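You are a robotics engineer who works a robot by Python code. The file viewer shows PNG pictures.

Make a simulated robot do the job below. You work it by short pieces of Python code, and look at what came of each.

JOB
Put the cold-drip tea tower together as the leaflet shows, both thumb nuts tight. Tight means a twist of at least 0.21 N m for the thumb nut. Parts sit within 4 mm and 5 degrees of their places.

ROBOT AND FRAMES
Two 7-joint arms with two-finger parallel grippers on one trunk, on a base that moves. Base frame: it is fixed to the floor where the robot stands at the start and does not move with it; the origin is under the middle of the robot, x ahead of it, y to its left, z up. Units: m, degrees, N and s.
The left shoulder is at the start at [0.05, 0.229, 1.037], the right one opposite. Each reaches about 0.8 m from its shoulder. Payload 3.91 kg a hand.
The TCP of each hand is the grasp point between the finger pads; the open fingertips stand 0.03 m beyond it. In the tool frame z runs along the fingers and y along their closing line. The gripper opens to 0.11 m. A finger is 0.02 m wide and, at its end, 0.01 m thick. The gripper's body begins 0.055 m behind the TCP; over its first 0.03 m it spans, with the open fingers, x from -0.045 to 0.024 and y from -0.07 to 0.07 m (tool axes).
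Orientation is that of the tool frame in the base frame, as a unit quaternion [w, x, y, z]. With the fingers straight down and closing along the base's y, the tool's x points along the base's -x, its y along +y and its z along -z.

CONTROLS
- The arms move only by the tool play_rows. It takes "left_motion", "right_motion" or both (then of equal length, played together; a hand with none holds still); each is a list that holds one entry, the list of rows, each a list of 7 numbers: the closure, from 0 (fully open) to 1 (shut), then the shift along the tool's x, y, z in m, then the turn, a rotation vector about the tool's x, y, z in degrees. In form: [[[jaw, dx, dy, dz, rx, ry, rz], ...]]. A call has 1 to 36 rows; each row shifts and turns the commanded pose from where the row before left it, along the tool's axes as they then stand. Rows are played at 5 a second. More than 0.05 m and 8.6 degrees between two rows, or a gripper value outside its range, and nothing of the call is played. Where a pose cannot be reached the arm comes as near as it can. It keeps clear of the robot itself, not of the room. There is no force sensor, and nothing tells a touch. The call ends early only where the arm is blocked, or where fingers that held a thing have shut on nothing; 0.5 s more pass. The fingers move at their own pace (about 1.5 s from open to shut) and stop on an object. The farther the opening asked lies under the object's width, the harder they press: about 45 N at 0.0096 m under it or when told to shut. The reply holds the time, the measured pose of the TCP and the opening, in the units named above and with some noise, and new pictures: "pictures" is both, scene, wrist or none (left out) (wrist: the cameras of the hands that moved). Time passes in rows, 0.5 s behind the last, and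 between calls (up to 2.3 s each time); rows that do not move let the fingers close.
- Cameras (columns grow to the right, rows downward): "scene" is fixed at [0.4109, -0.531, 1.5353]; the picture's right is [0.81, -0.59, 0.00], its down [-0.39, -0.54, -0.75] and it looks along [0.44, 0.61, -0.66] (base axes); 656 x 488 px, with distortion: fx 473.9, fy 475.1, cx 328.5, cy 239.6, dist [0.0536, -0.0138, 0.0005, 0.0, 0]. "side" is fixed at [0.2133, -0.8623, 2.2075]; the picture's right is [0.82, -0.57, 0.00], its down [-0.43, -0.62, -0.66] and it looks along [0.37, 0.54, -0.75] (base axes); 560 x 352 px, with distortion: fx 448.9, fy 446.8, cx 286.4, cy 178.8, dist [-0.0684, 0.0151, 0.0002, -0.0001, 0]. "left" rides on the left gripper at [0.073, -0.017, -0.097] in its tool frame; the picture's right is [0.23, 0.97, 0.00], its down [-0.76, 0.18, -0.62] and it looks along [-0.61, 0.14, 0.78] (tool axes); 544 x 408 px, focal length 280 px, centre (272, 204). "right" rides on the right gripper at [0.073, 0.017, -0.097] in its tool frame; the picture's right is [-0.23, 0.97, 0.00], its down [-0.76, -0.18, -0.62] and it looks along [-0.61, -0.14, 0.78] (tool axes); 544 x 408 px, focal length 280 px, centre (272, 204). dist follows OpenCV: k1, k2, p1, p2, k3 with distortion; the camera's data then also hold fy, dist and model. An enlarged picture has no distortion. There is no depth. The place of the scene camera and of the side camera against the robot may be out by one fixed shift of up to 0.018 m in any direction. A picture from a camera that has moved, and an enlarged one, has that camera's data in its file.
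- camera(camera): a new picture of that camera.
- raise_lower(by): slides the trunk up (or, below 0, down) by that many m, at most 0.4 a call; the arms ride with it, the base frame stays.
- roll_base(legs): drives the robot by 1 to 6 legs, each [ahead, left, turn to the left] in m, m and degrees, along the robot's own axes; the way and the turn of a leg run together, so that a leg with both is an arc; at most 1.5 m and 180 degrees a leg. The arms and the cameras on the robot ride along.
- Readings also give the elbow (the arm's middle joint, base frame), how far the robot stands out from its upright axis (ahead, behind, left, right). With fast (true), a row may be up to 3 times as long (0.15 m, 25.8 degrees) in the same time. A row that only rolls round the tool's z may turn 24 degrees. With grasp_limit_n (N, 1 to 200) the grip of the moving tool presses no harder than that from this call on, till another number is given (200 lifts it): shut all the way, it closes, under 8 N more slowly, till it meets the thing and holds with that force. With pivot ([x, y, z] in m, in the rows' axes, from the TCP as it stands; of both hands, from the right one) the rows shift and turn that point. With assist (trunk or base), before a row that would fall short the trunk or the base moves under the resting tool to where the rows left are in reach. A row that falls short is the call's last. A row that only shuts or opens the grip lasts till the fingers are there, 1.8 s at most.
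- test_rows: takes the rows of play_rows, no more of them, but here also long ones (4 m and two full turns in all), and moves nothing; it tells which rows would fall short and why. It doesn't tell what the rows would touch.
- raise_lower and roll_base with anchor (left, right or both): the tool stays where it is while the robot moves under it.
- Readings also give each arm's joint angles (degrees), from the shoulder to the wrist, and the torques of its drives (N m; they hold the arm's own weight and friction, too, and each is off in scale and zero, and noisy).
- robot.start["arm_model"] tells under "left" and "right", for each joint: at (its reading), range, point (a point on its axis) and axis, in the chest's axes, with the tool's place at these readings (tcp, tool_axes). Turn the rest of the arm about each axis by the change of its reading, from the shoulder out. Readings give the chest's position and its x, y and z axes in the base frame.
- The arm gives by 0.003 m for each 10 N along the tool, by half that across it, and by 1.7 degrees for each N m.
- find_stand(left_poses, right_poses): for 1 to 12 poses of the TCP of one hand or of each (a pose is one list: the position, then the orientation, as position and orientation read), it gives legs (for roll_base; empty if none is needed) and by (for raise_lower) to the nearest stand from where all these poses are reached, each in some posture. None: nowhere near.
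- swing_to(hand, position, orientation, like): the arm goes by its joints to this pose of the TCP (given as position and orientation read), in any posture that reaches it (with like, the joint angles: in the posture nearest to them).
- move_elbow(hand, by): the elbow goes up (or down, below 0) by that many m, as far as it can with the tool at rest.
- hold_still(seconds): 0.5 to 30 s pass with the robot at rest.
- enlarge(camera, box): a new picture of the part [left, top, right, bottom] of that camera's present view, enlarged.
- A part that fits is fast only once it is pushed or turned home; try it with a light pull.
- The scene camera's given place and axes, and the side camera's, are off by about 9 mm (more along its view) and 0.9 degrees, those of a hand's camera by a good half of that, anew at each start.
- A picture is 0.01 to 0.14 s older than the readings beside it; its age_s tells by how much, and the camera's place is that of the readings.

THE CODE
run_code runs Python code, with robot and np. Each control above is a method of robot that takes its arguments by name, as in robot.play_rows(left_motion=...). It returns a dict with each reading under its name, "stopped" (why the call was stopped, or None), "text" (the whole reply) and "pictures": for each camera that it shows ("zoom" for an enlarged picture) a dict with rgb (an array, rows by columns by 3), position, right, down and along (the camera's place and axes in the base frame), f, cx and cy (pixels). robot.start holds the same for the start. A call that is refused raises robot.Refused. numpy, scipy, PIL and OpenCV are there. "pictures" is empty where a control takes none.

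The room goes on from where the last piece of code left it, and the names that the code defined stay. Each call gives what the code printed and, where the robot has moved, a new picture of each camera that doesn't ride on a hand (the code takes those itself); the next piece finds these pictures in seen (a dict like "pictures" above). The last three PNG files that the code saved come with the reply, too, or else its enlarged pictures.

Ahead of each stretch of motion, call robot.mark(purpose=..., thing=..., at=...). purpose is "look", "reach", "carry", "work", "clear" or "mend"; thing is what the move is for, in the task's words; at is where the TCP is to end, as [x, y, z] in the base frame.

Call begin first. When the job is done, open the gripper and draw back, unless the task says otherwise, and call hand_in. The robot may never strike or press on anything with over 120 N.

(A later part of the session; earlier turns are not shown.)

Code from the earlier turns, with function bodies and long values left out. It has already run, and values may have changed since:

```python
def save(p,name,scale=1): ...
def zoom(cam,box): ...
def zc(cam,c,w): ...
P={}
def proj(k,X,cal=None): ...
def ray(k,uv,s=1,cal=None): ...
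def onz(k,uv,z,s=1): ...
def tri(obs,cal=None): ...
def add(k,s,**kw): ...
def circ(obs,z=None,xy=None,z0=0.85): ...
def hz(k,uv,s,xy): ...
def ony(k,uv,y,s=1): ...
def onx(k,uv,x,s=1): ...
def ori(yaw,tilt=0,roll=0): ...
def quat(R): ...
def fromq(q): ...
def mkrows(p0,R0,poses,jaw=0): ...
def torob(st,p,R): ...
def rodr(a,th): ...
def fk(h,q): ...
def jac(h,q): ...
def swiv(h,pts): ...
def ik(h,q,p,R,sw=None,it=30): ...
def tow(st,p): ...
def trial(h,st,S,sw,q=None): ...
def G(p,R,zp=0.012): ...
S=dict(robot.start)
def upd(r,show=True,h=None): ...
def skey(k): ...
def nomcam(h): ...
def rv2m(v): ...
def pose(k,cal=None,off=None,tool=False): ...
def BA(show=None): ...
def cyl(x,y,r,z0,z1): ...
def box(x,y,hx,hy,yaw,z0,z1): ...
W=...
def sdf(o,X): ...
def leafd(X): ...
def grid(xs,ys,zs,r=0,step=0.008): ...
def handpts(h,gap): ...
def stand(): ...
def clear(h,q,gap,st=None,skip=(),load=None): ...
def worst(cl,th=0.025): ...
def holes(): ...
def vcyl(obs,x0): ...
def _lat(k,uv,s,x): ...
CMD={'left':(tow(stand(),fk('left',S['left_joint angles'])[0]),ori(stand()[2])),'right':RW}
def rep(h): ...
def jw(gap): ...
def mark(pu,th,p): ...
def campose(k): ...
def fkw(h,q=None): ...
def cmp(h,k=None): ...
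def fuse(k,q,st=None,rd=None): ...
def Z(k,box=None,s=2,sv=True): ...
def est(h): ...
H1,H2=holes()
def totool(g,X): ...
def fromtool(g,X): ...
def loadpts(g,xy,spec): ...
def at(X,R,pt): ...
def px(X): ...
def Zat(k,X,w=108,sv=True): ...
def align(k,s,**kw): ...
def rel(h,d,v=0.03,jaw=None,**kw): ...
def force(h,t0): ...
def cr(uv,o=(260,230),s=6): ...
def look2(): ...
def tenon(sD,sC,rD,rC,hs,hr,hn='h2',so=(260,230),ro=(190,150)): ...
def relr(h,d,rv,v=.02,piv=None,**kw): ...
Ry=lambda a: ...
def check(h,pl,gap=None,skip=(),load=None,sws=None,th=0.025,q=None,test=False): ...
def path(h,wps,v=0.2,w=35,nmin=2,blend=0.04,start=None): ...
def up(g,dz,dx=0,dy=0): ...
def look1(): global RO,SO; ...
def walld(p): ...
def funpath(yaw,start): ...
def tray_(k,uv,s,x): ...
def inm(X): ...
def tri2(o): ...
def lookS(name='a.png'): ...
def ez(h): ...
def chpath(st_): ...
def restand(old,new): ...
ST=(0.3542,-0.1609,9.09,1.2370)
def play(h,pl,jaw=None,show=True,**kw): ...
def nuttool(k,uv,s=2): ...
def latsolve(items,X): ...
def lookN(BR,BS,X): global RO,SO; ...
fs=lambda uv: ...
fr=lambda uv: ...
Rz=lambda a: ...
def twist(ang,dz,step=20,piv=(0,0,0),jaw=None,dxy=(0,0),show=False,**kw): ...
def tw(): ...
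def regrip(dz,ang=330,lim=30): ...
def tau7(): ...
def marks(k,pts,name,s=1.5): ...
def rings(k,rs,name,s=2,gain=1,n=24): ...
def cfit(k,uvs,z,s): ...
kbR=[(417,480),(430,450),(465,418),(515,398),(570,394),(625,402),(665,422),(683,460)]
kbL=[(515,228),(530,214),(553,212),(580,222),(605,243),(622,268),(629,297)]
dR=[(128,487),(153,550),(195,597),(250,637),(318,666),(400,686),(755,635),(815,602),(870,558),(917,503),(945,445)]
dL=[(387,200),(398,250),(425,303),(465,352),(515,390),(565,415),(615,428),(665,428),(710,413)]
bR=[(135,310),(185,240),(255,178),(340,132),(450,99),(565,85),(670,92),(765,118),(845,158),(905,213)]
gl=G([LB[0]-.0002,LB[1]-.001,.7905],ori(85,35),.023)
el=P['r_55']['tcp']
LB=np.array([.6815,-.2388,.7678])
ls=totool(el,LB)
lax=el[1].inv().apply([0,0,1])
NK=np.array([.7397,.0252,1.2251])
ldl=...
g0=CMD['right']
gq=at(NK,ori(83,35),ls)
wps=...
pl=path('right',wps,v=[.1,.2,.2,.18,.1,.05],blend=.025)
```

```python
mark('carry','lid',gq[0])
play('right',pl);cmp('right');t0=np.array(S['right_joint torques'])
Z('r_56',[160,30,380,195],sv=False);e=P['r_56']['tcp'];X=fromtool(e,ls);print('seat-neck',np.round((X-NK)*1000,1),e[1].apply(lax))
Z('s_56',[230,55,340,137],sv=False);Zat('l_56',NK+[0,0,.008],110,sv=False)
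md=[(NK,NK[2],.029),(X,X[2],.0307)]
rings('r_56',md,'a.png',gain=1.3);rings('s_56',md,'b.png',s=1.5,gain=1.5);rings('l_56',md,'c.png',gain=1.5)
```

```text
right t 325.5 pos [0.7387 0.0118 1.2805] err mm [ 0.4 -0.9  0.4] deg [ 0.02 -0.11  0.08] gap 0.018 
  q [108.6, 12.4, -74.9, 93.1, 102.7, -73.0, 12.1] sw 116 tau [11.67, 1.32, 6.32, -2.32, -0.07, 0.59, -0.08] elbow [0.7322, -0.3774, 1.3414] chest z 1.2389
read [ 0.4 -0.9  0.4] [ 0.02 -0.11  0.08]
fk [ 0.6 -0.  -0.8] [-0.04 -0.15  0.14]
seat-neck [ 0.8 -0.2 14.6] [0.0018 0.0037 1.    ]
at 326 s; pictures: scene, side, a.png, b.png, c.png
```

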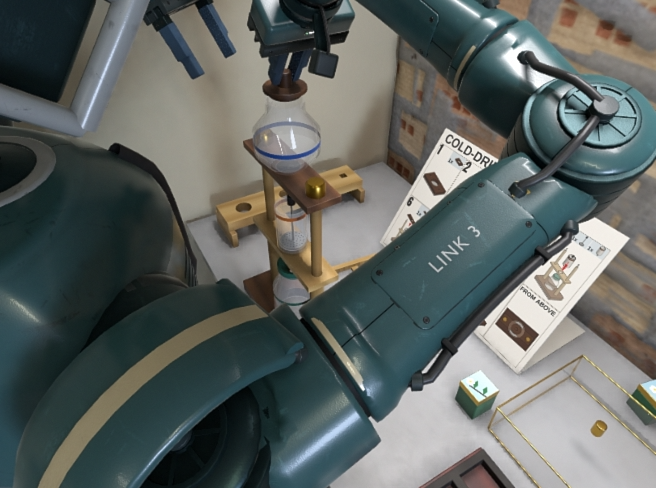

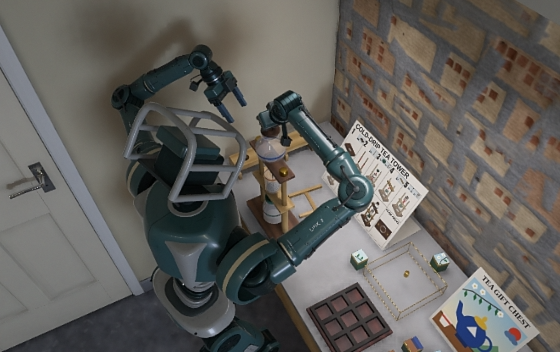

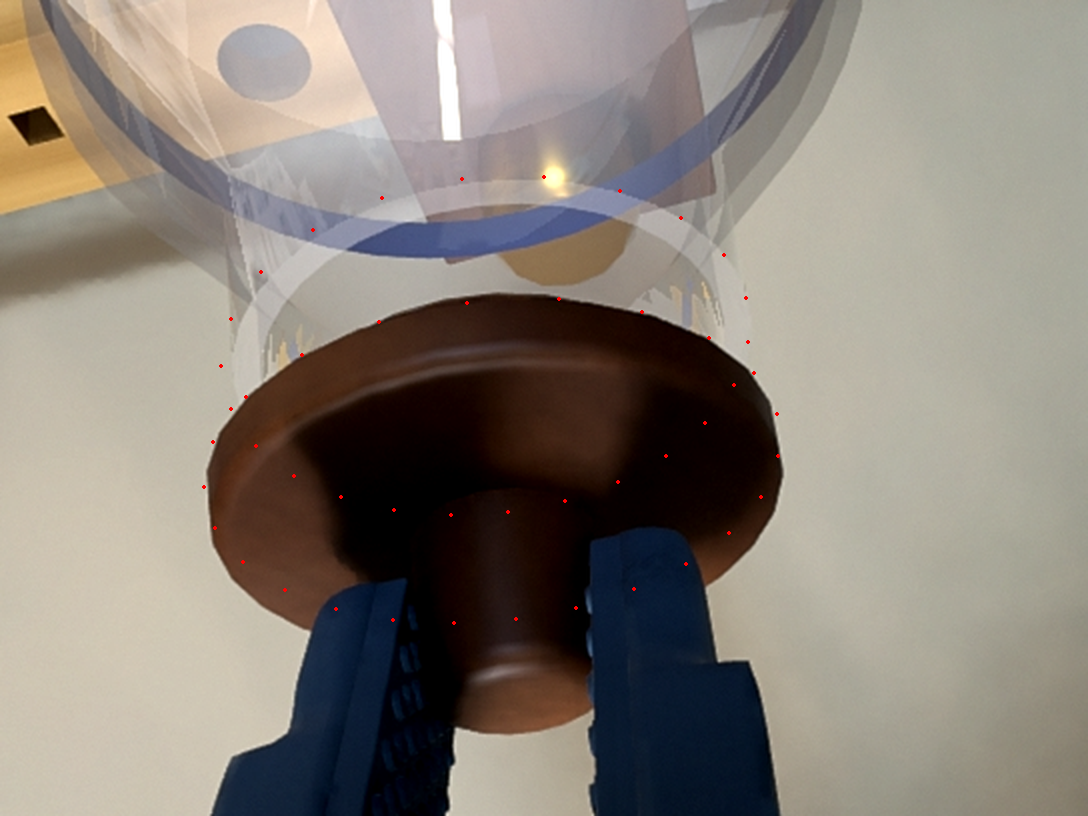

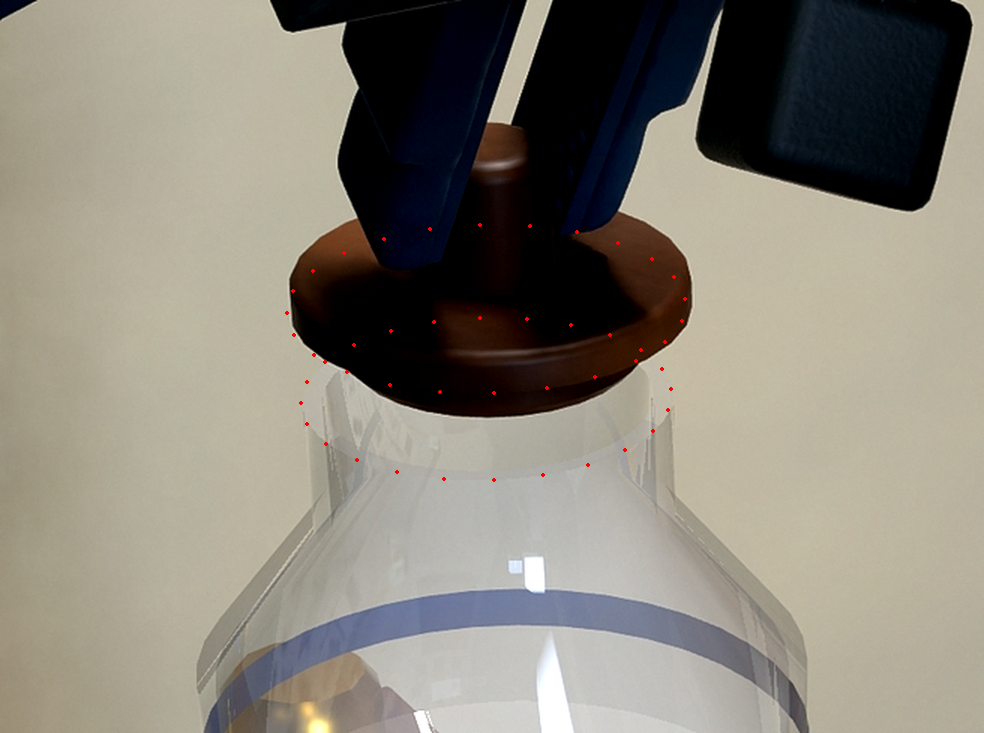

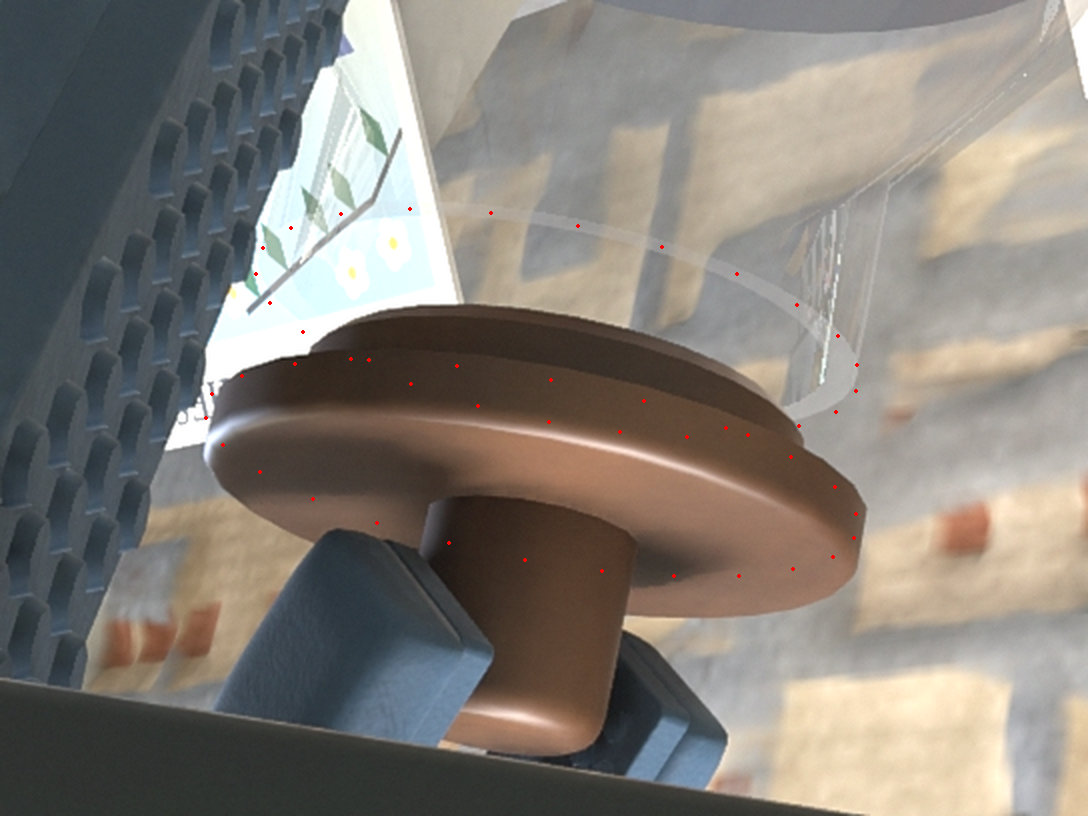

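```python
g=CMD['right']
play('right',path('right',[up(g,-.004,-.0012,.0003),up(g,-.0143,-.0012,.0003)],v=.018,blend=.002));cmp('right');print(force('right',t0))
Z('r_57',[160,30,380,195]);e=P['r_57']['tcp'];X=fromtool(e,ls);print('seat-neck',np.round((X-NK)*1000,1),e[1].apply(lax))
Z('s_57',[230,55,340,137]);Zat('l_57',NK+[0,0,.008],110)
```

```text
right t 327.0 pos [0.7366 0.0117 1.2668] err mm [-0.5 -1.3  1. ] deg [ 0.03 -0.29  0.11] gap 0.018 
  q [107.2, 12.9, -75.7, 95.3, 101.1, -71.7, 13.3] sw 115 tau [10.75, 0.72, 5.38, -1.71, -0.06, 0.47, 0.04] elbow [0.7377, -0.3825, 1.3341] chest z 1.239
read [-0.5 -1.3  1. ] [ 0.03 -0.29  0.11]
fk [-0.9 -0.3 -1.3] [-0.02 -0.11  0.14]
[-0.   1.1 -2.7]
seat-neck [-1.6 -0.1 -0.1] [0.0014 0.0029 1.    ]
at 327 s; pictures: scene, side, r_57.png, s_57.png, l_57.png
```

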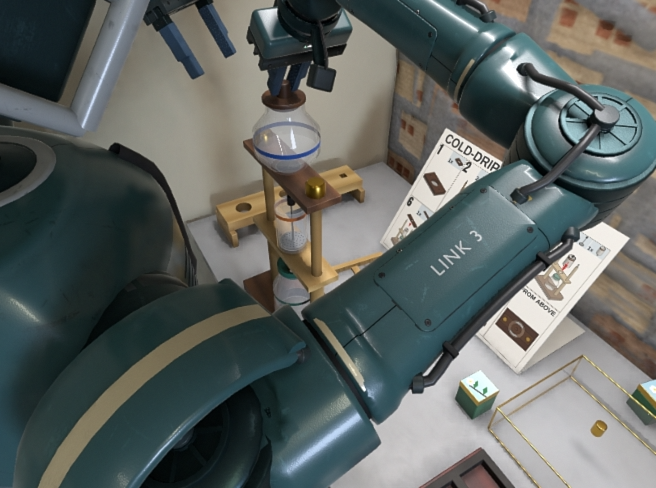

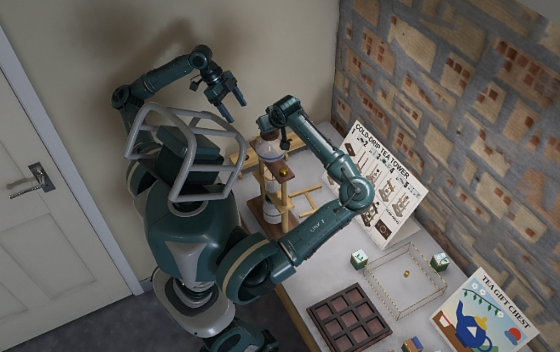

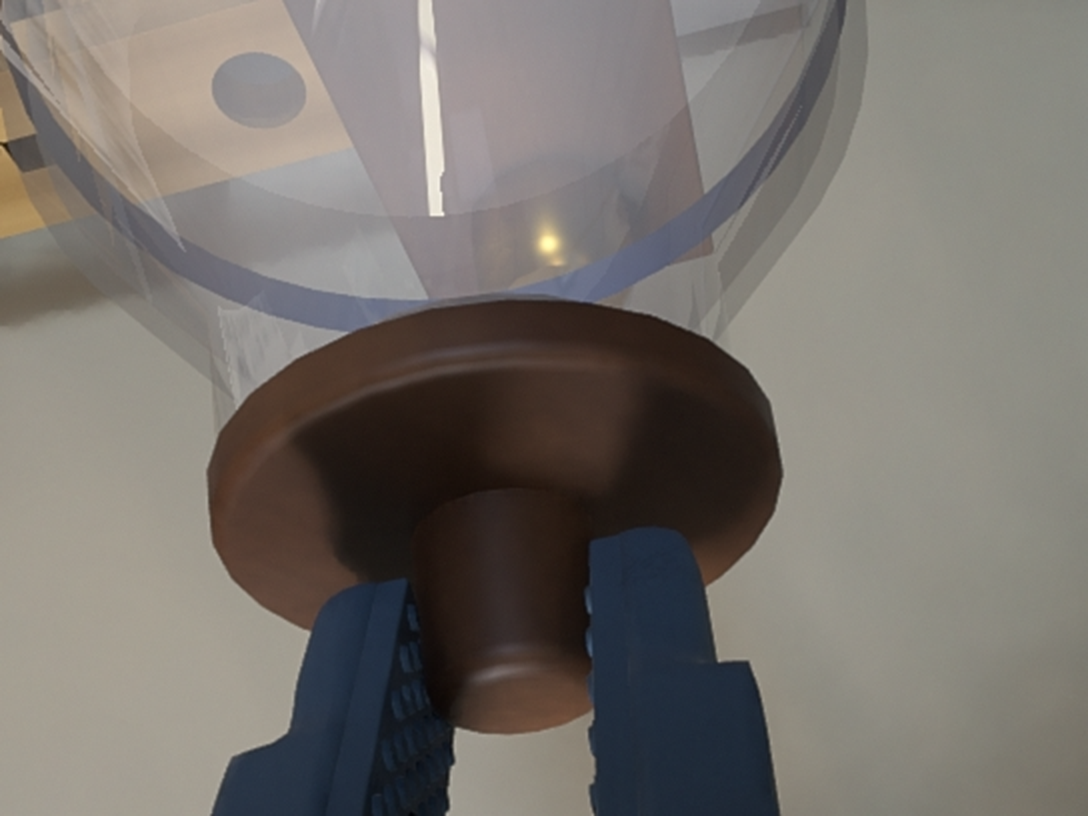

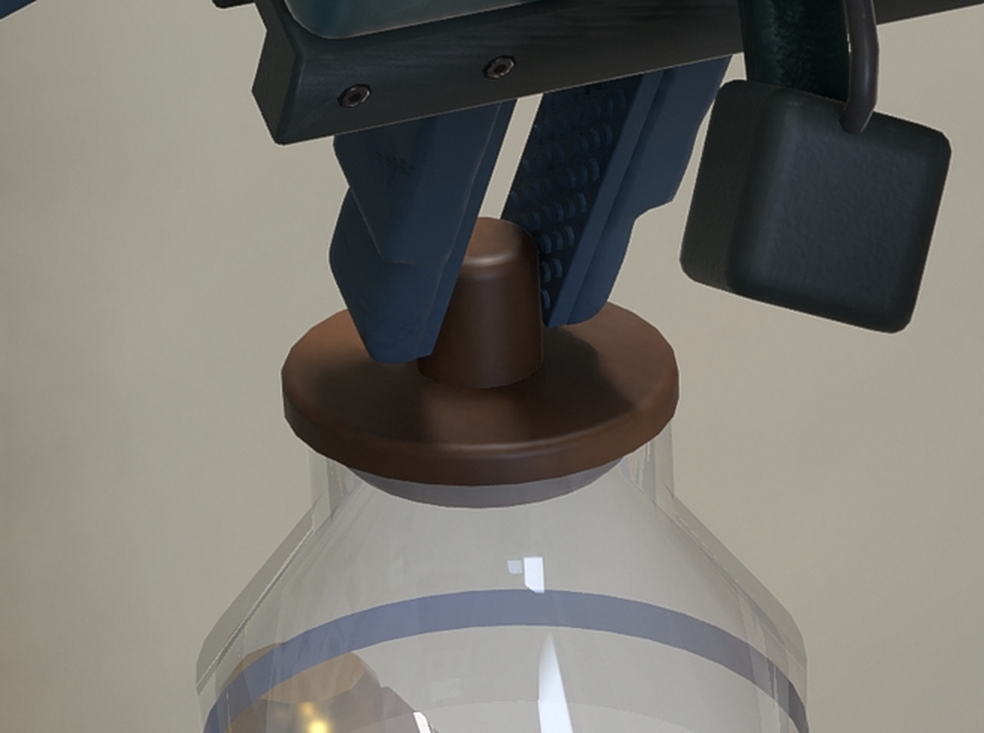

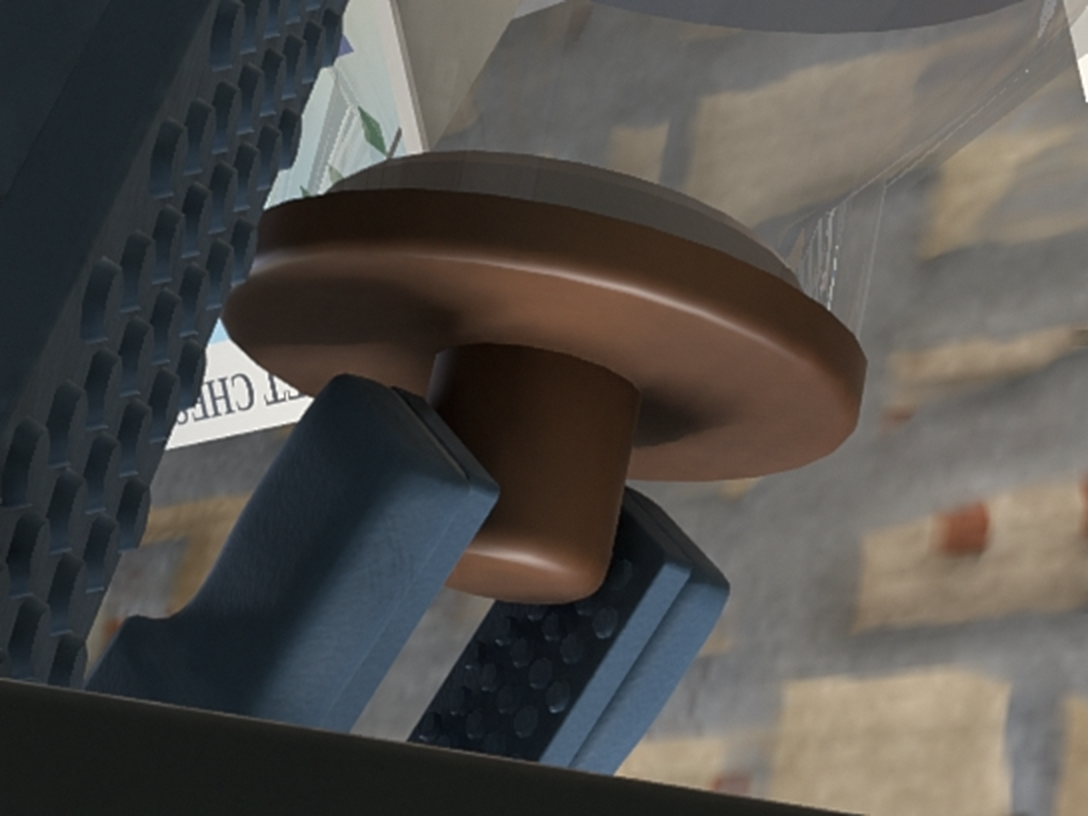

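```python
g=up(CMD['right'],-.0007,.0004,0)
gend=(np.array([.79,-.20,1.25]),ori(94,35))
pl=[g,g]+path('right',[(g[0]-g[1].apply([0,0,.035]),g[1]),(np.array([.75,-.08,1.29]),ori(86,35)),gend],v=[.08,.15,.18],blend=.02,start=g)
check('right',pl,gap=.05,th=.05)
mark('clear','lid',gend[0])
play('right',pl,[1.0,jw(.045)]+[jw(.045)]*2+[jw(.085)]*(len(pl)-4))
Z('r_58');Z('l_58');Z('s_58',[100,70,490,360])
```

```text
sw 77 n 13 margin (32, 6, 11) err 0.000 [ 96.  47. -66. 105. 116. -83. -20.] {'fing-bulb': (9, 0)}
right t 330.5 pos [ 0.7895 -0.2023  1.2477] err mm [-0.5 -2.3 -2.3] deg [ 0.16  0.38 -0.06] gap 0.0853 
  q [96.3, 47.6, -66.5, 105.7, 116.1, -82.9, -20.6] sw 77 tau [11.22, -0.69, 5.98, -1.64, 0.25, 0.4, -0.06] elbow [0.6925, -0.5597, 1.2713] chest z 1.238
at 330 s; pictures: scene, side, r_58.png, l_58.png, s_58.png
```

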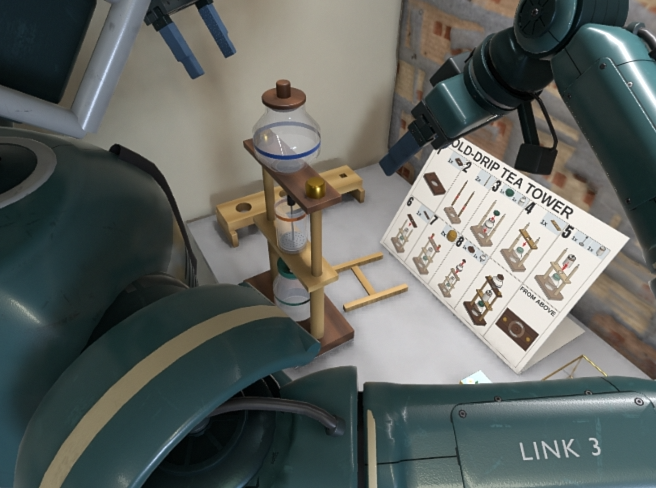

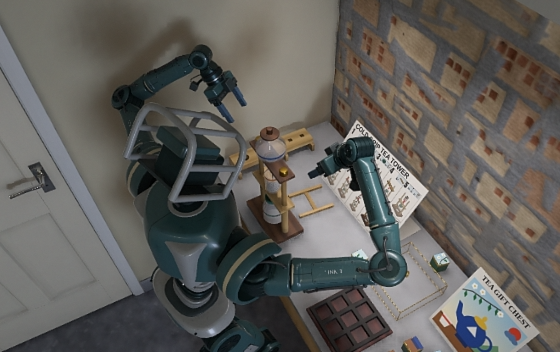

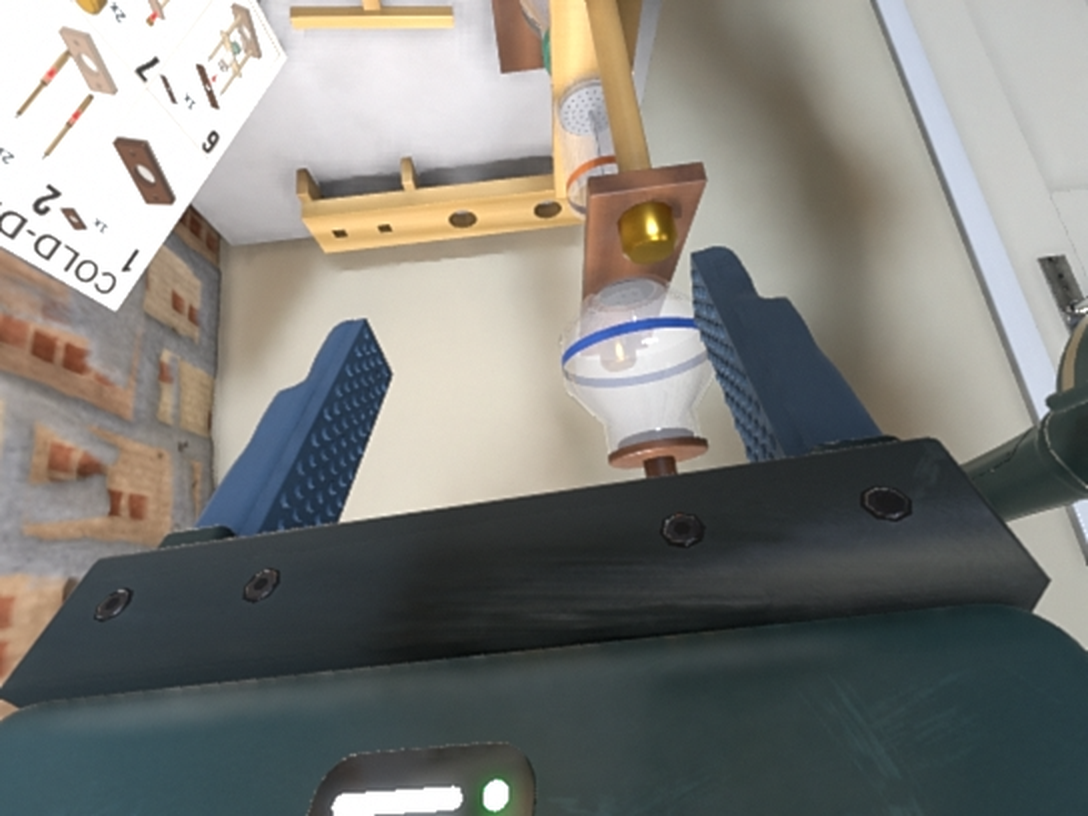

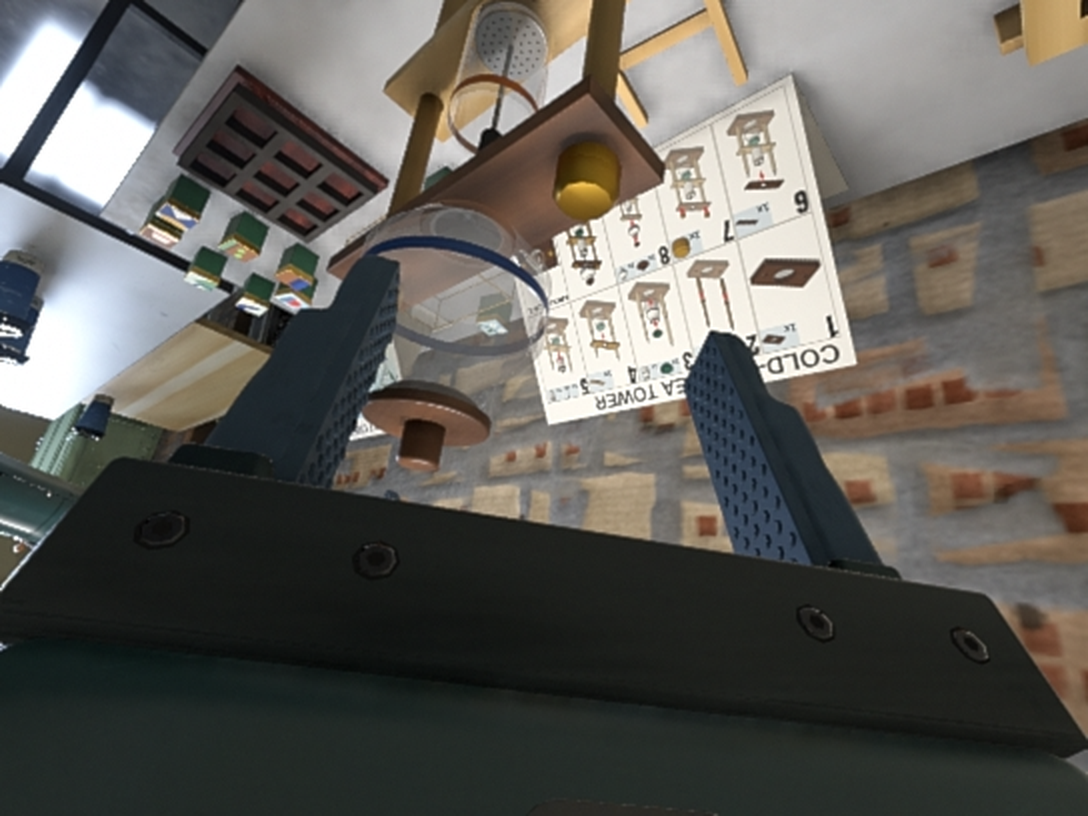

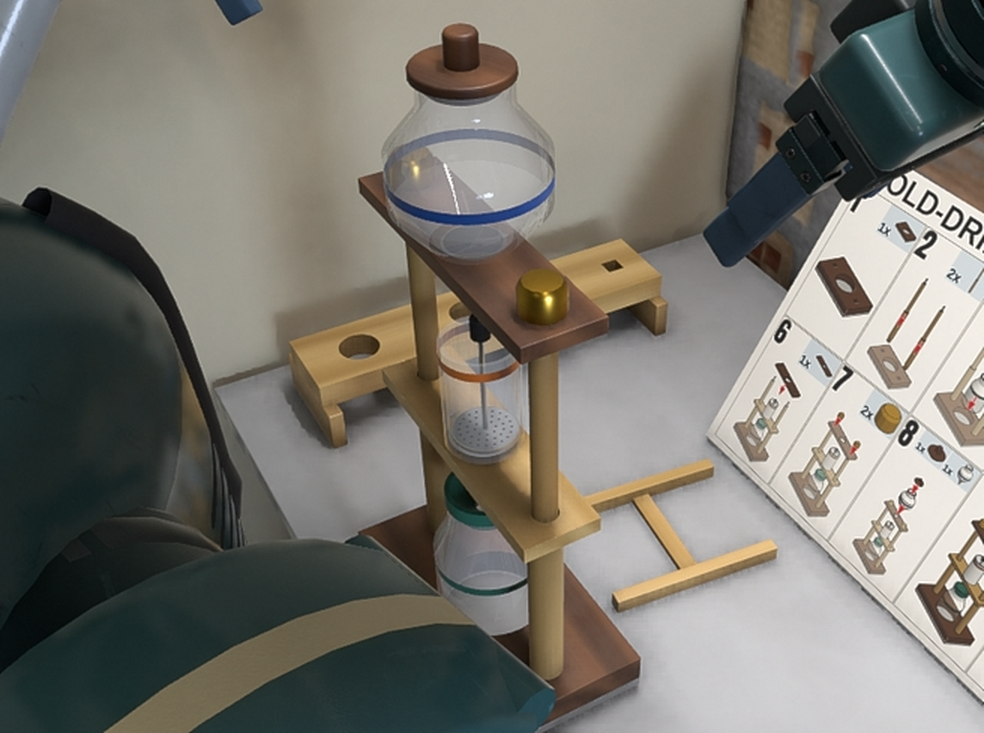

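```python
Z('s_59',[225,70,365,210],sv=False);Z('s_60',[225,185,385,340],sv=False);Z('s_61',[425,245,565,355],sv=False)
Cc=np.array([.7397,.0257])
rings('s_59',[(Cc,1.2251,.0307),(Cc,1.2498,.009),(Cc,1.117,.0185),(H1,1.139,.012),(H2,1.139,.012)],'a.png',s=1.6)
rings('s_60',[(Cc,1.04,.0285),(Cc,.9542,.0285),(Cc,.908,.03)],'b.png',s=1.8)
rings('s_61',[],'c.png',s=1.5)
```

```text
at 330 s; pictures: a.png, b.png, c.png
```

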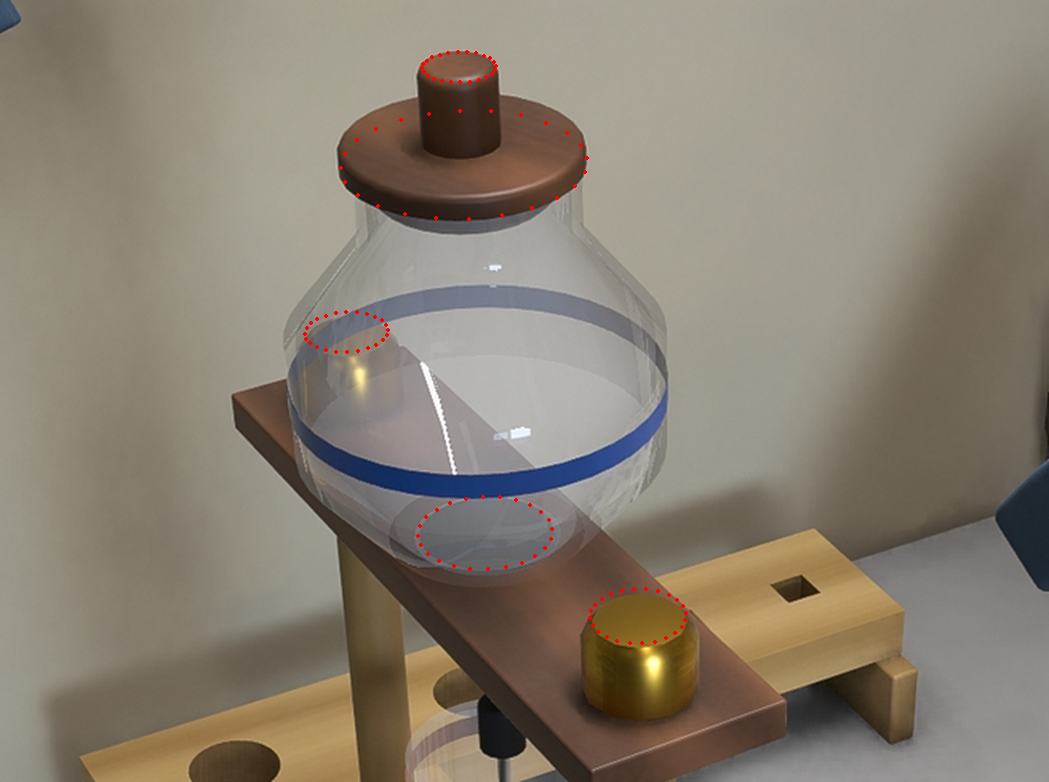

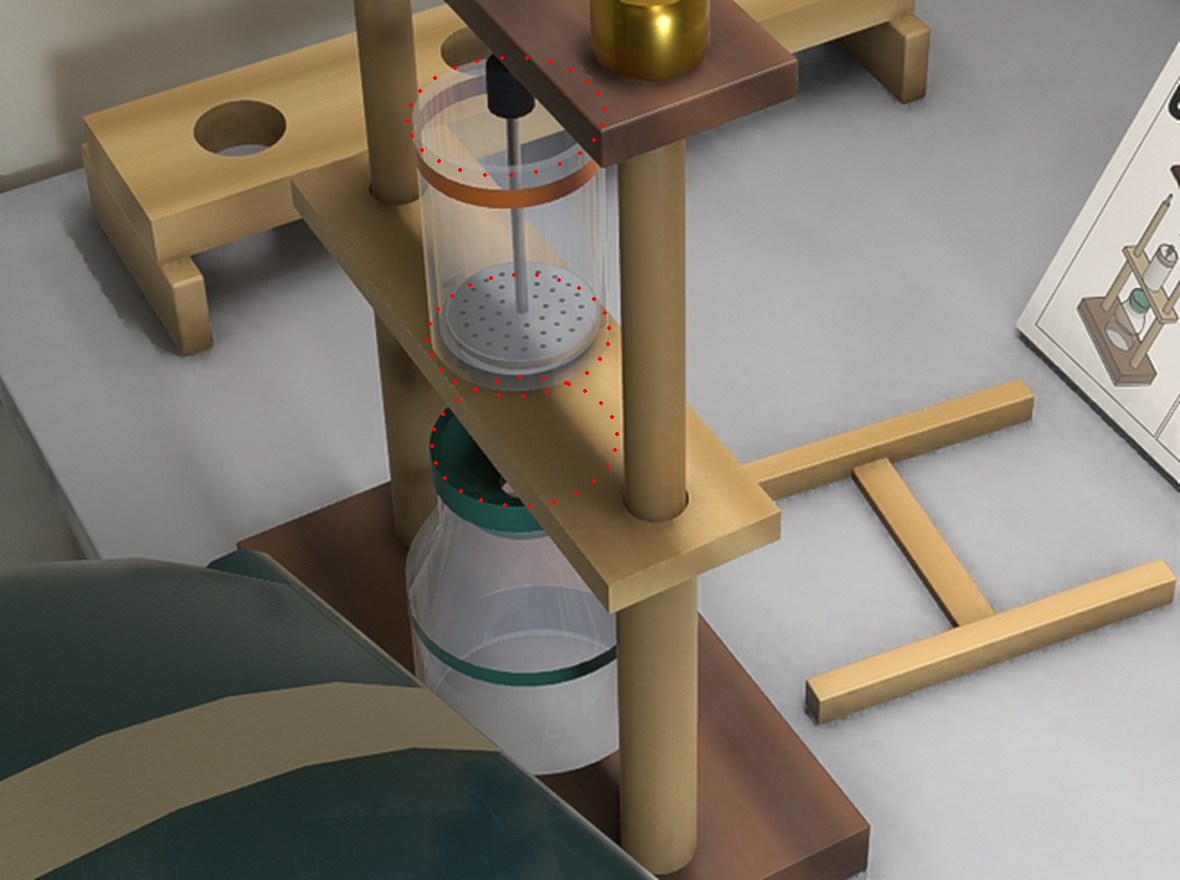

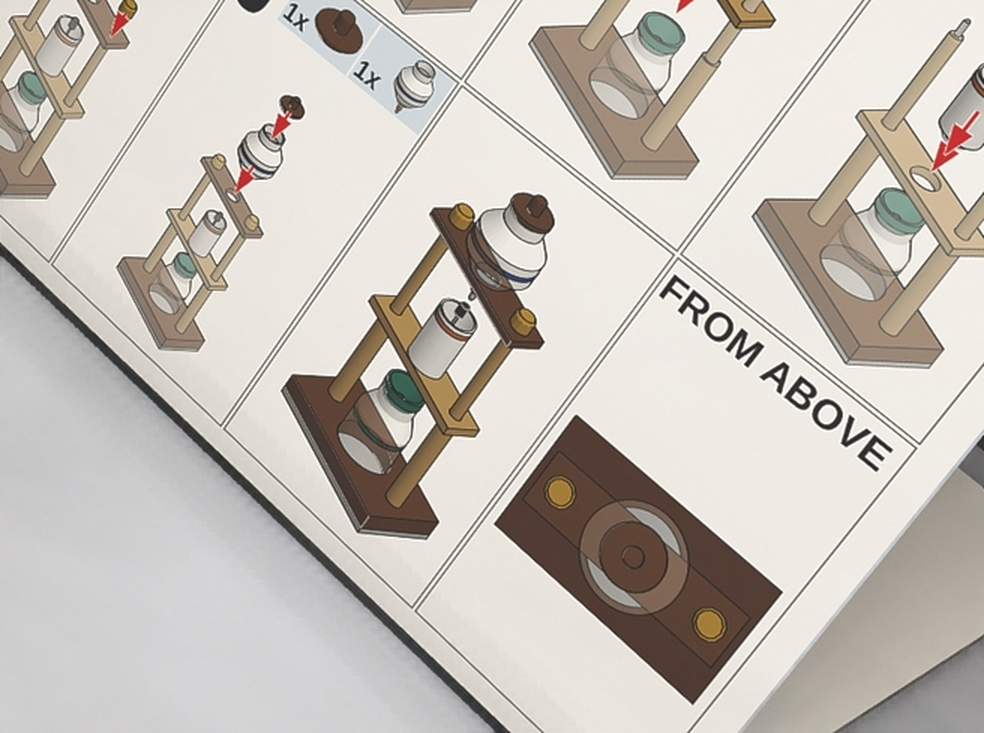

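```python
Z('r_62',[170,0,490,240],sv=False);Z('l_62',[90,0,410,240],sv=False)
md=[(Cc,1.2251,.0307),(Cc,1.2498,.009),(Cc,1.117,.0185),(H1,1.139,.012),(H2,1.139,.012),(Cc,1.04,.0285),(Cc,.9542,.0285),(Cc,.908,.03)]
rings('r_62',md,'a.png');rings('l_62',md,'b.png')
W['lid']=[('c',Cc[0],Cc[1],.031,1.225,1.231),('c',Cc[0],Cc[1],.01,1.225,1.25)]
for h in ('left','right'):
    c=clear(h,np.array(S[h+'_joint angles']),S[h+'_finger_gap'],ST);print(h,S[h+'_finger_gap'],[(k,round(v,3)) for k,v in sorted(c.items(),key=lambda kv:kv[1])[:4]])
```

```text
left 0.08 [('fore-wall', 0.034), ('fing-lid', 0.092), ('fing-bulb', 0.095), ('fing-n1', 0.113)]
right 0.0853 [('fing-n2', 0.139), ('fing-top', 0.147), ('fing-post1', 0.15), ('fing-bulb', 0.16)]
at 330 s; pictures: a.png, b.png
```

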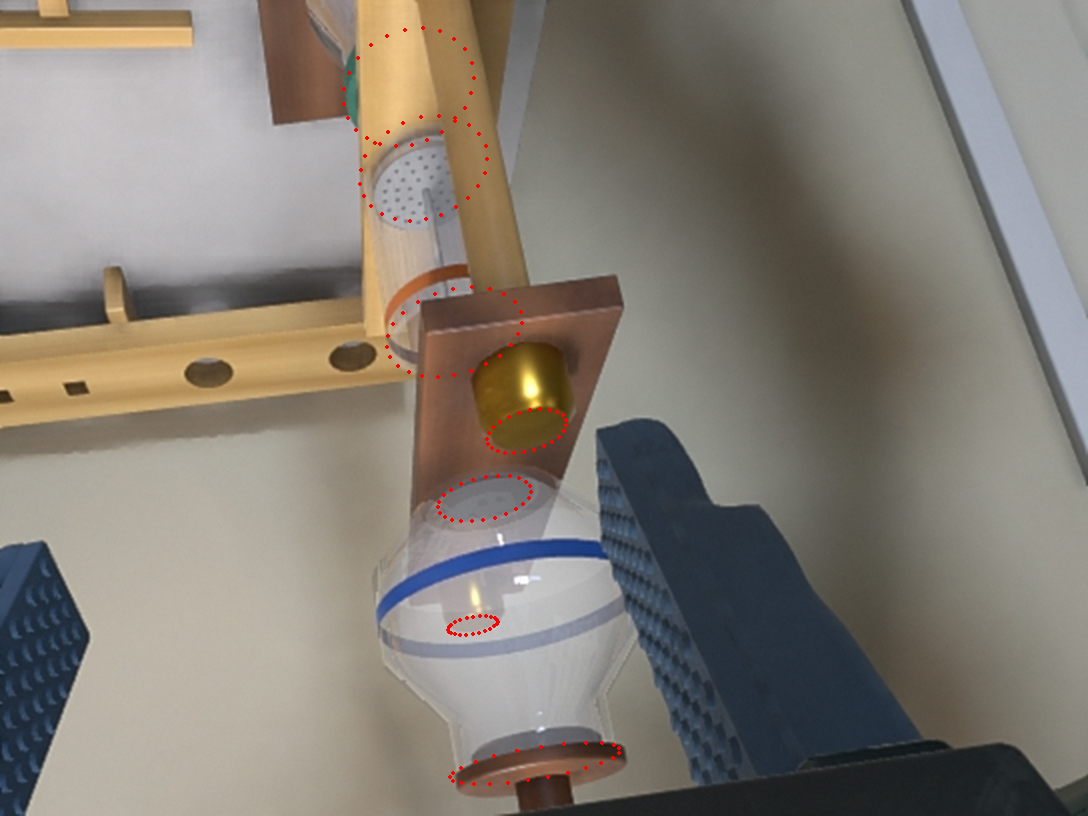

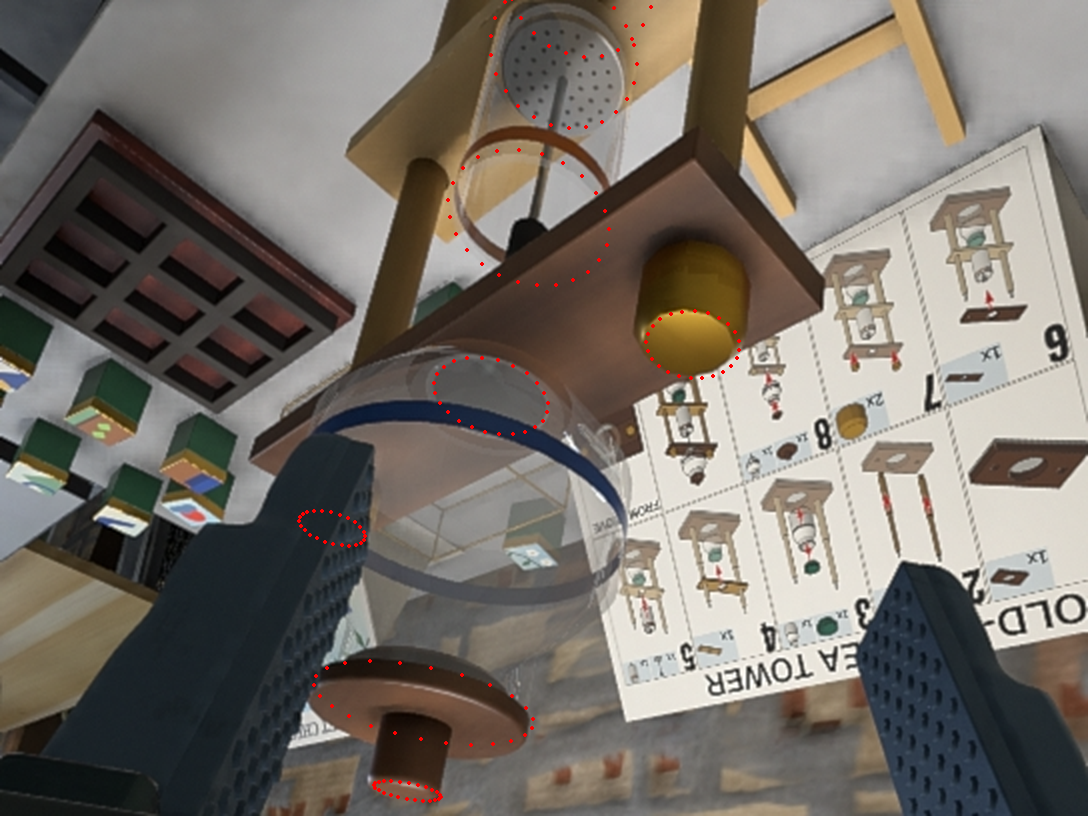

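Request:
hand_in()

```text
Handed in.
```

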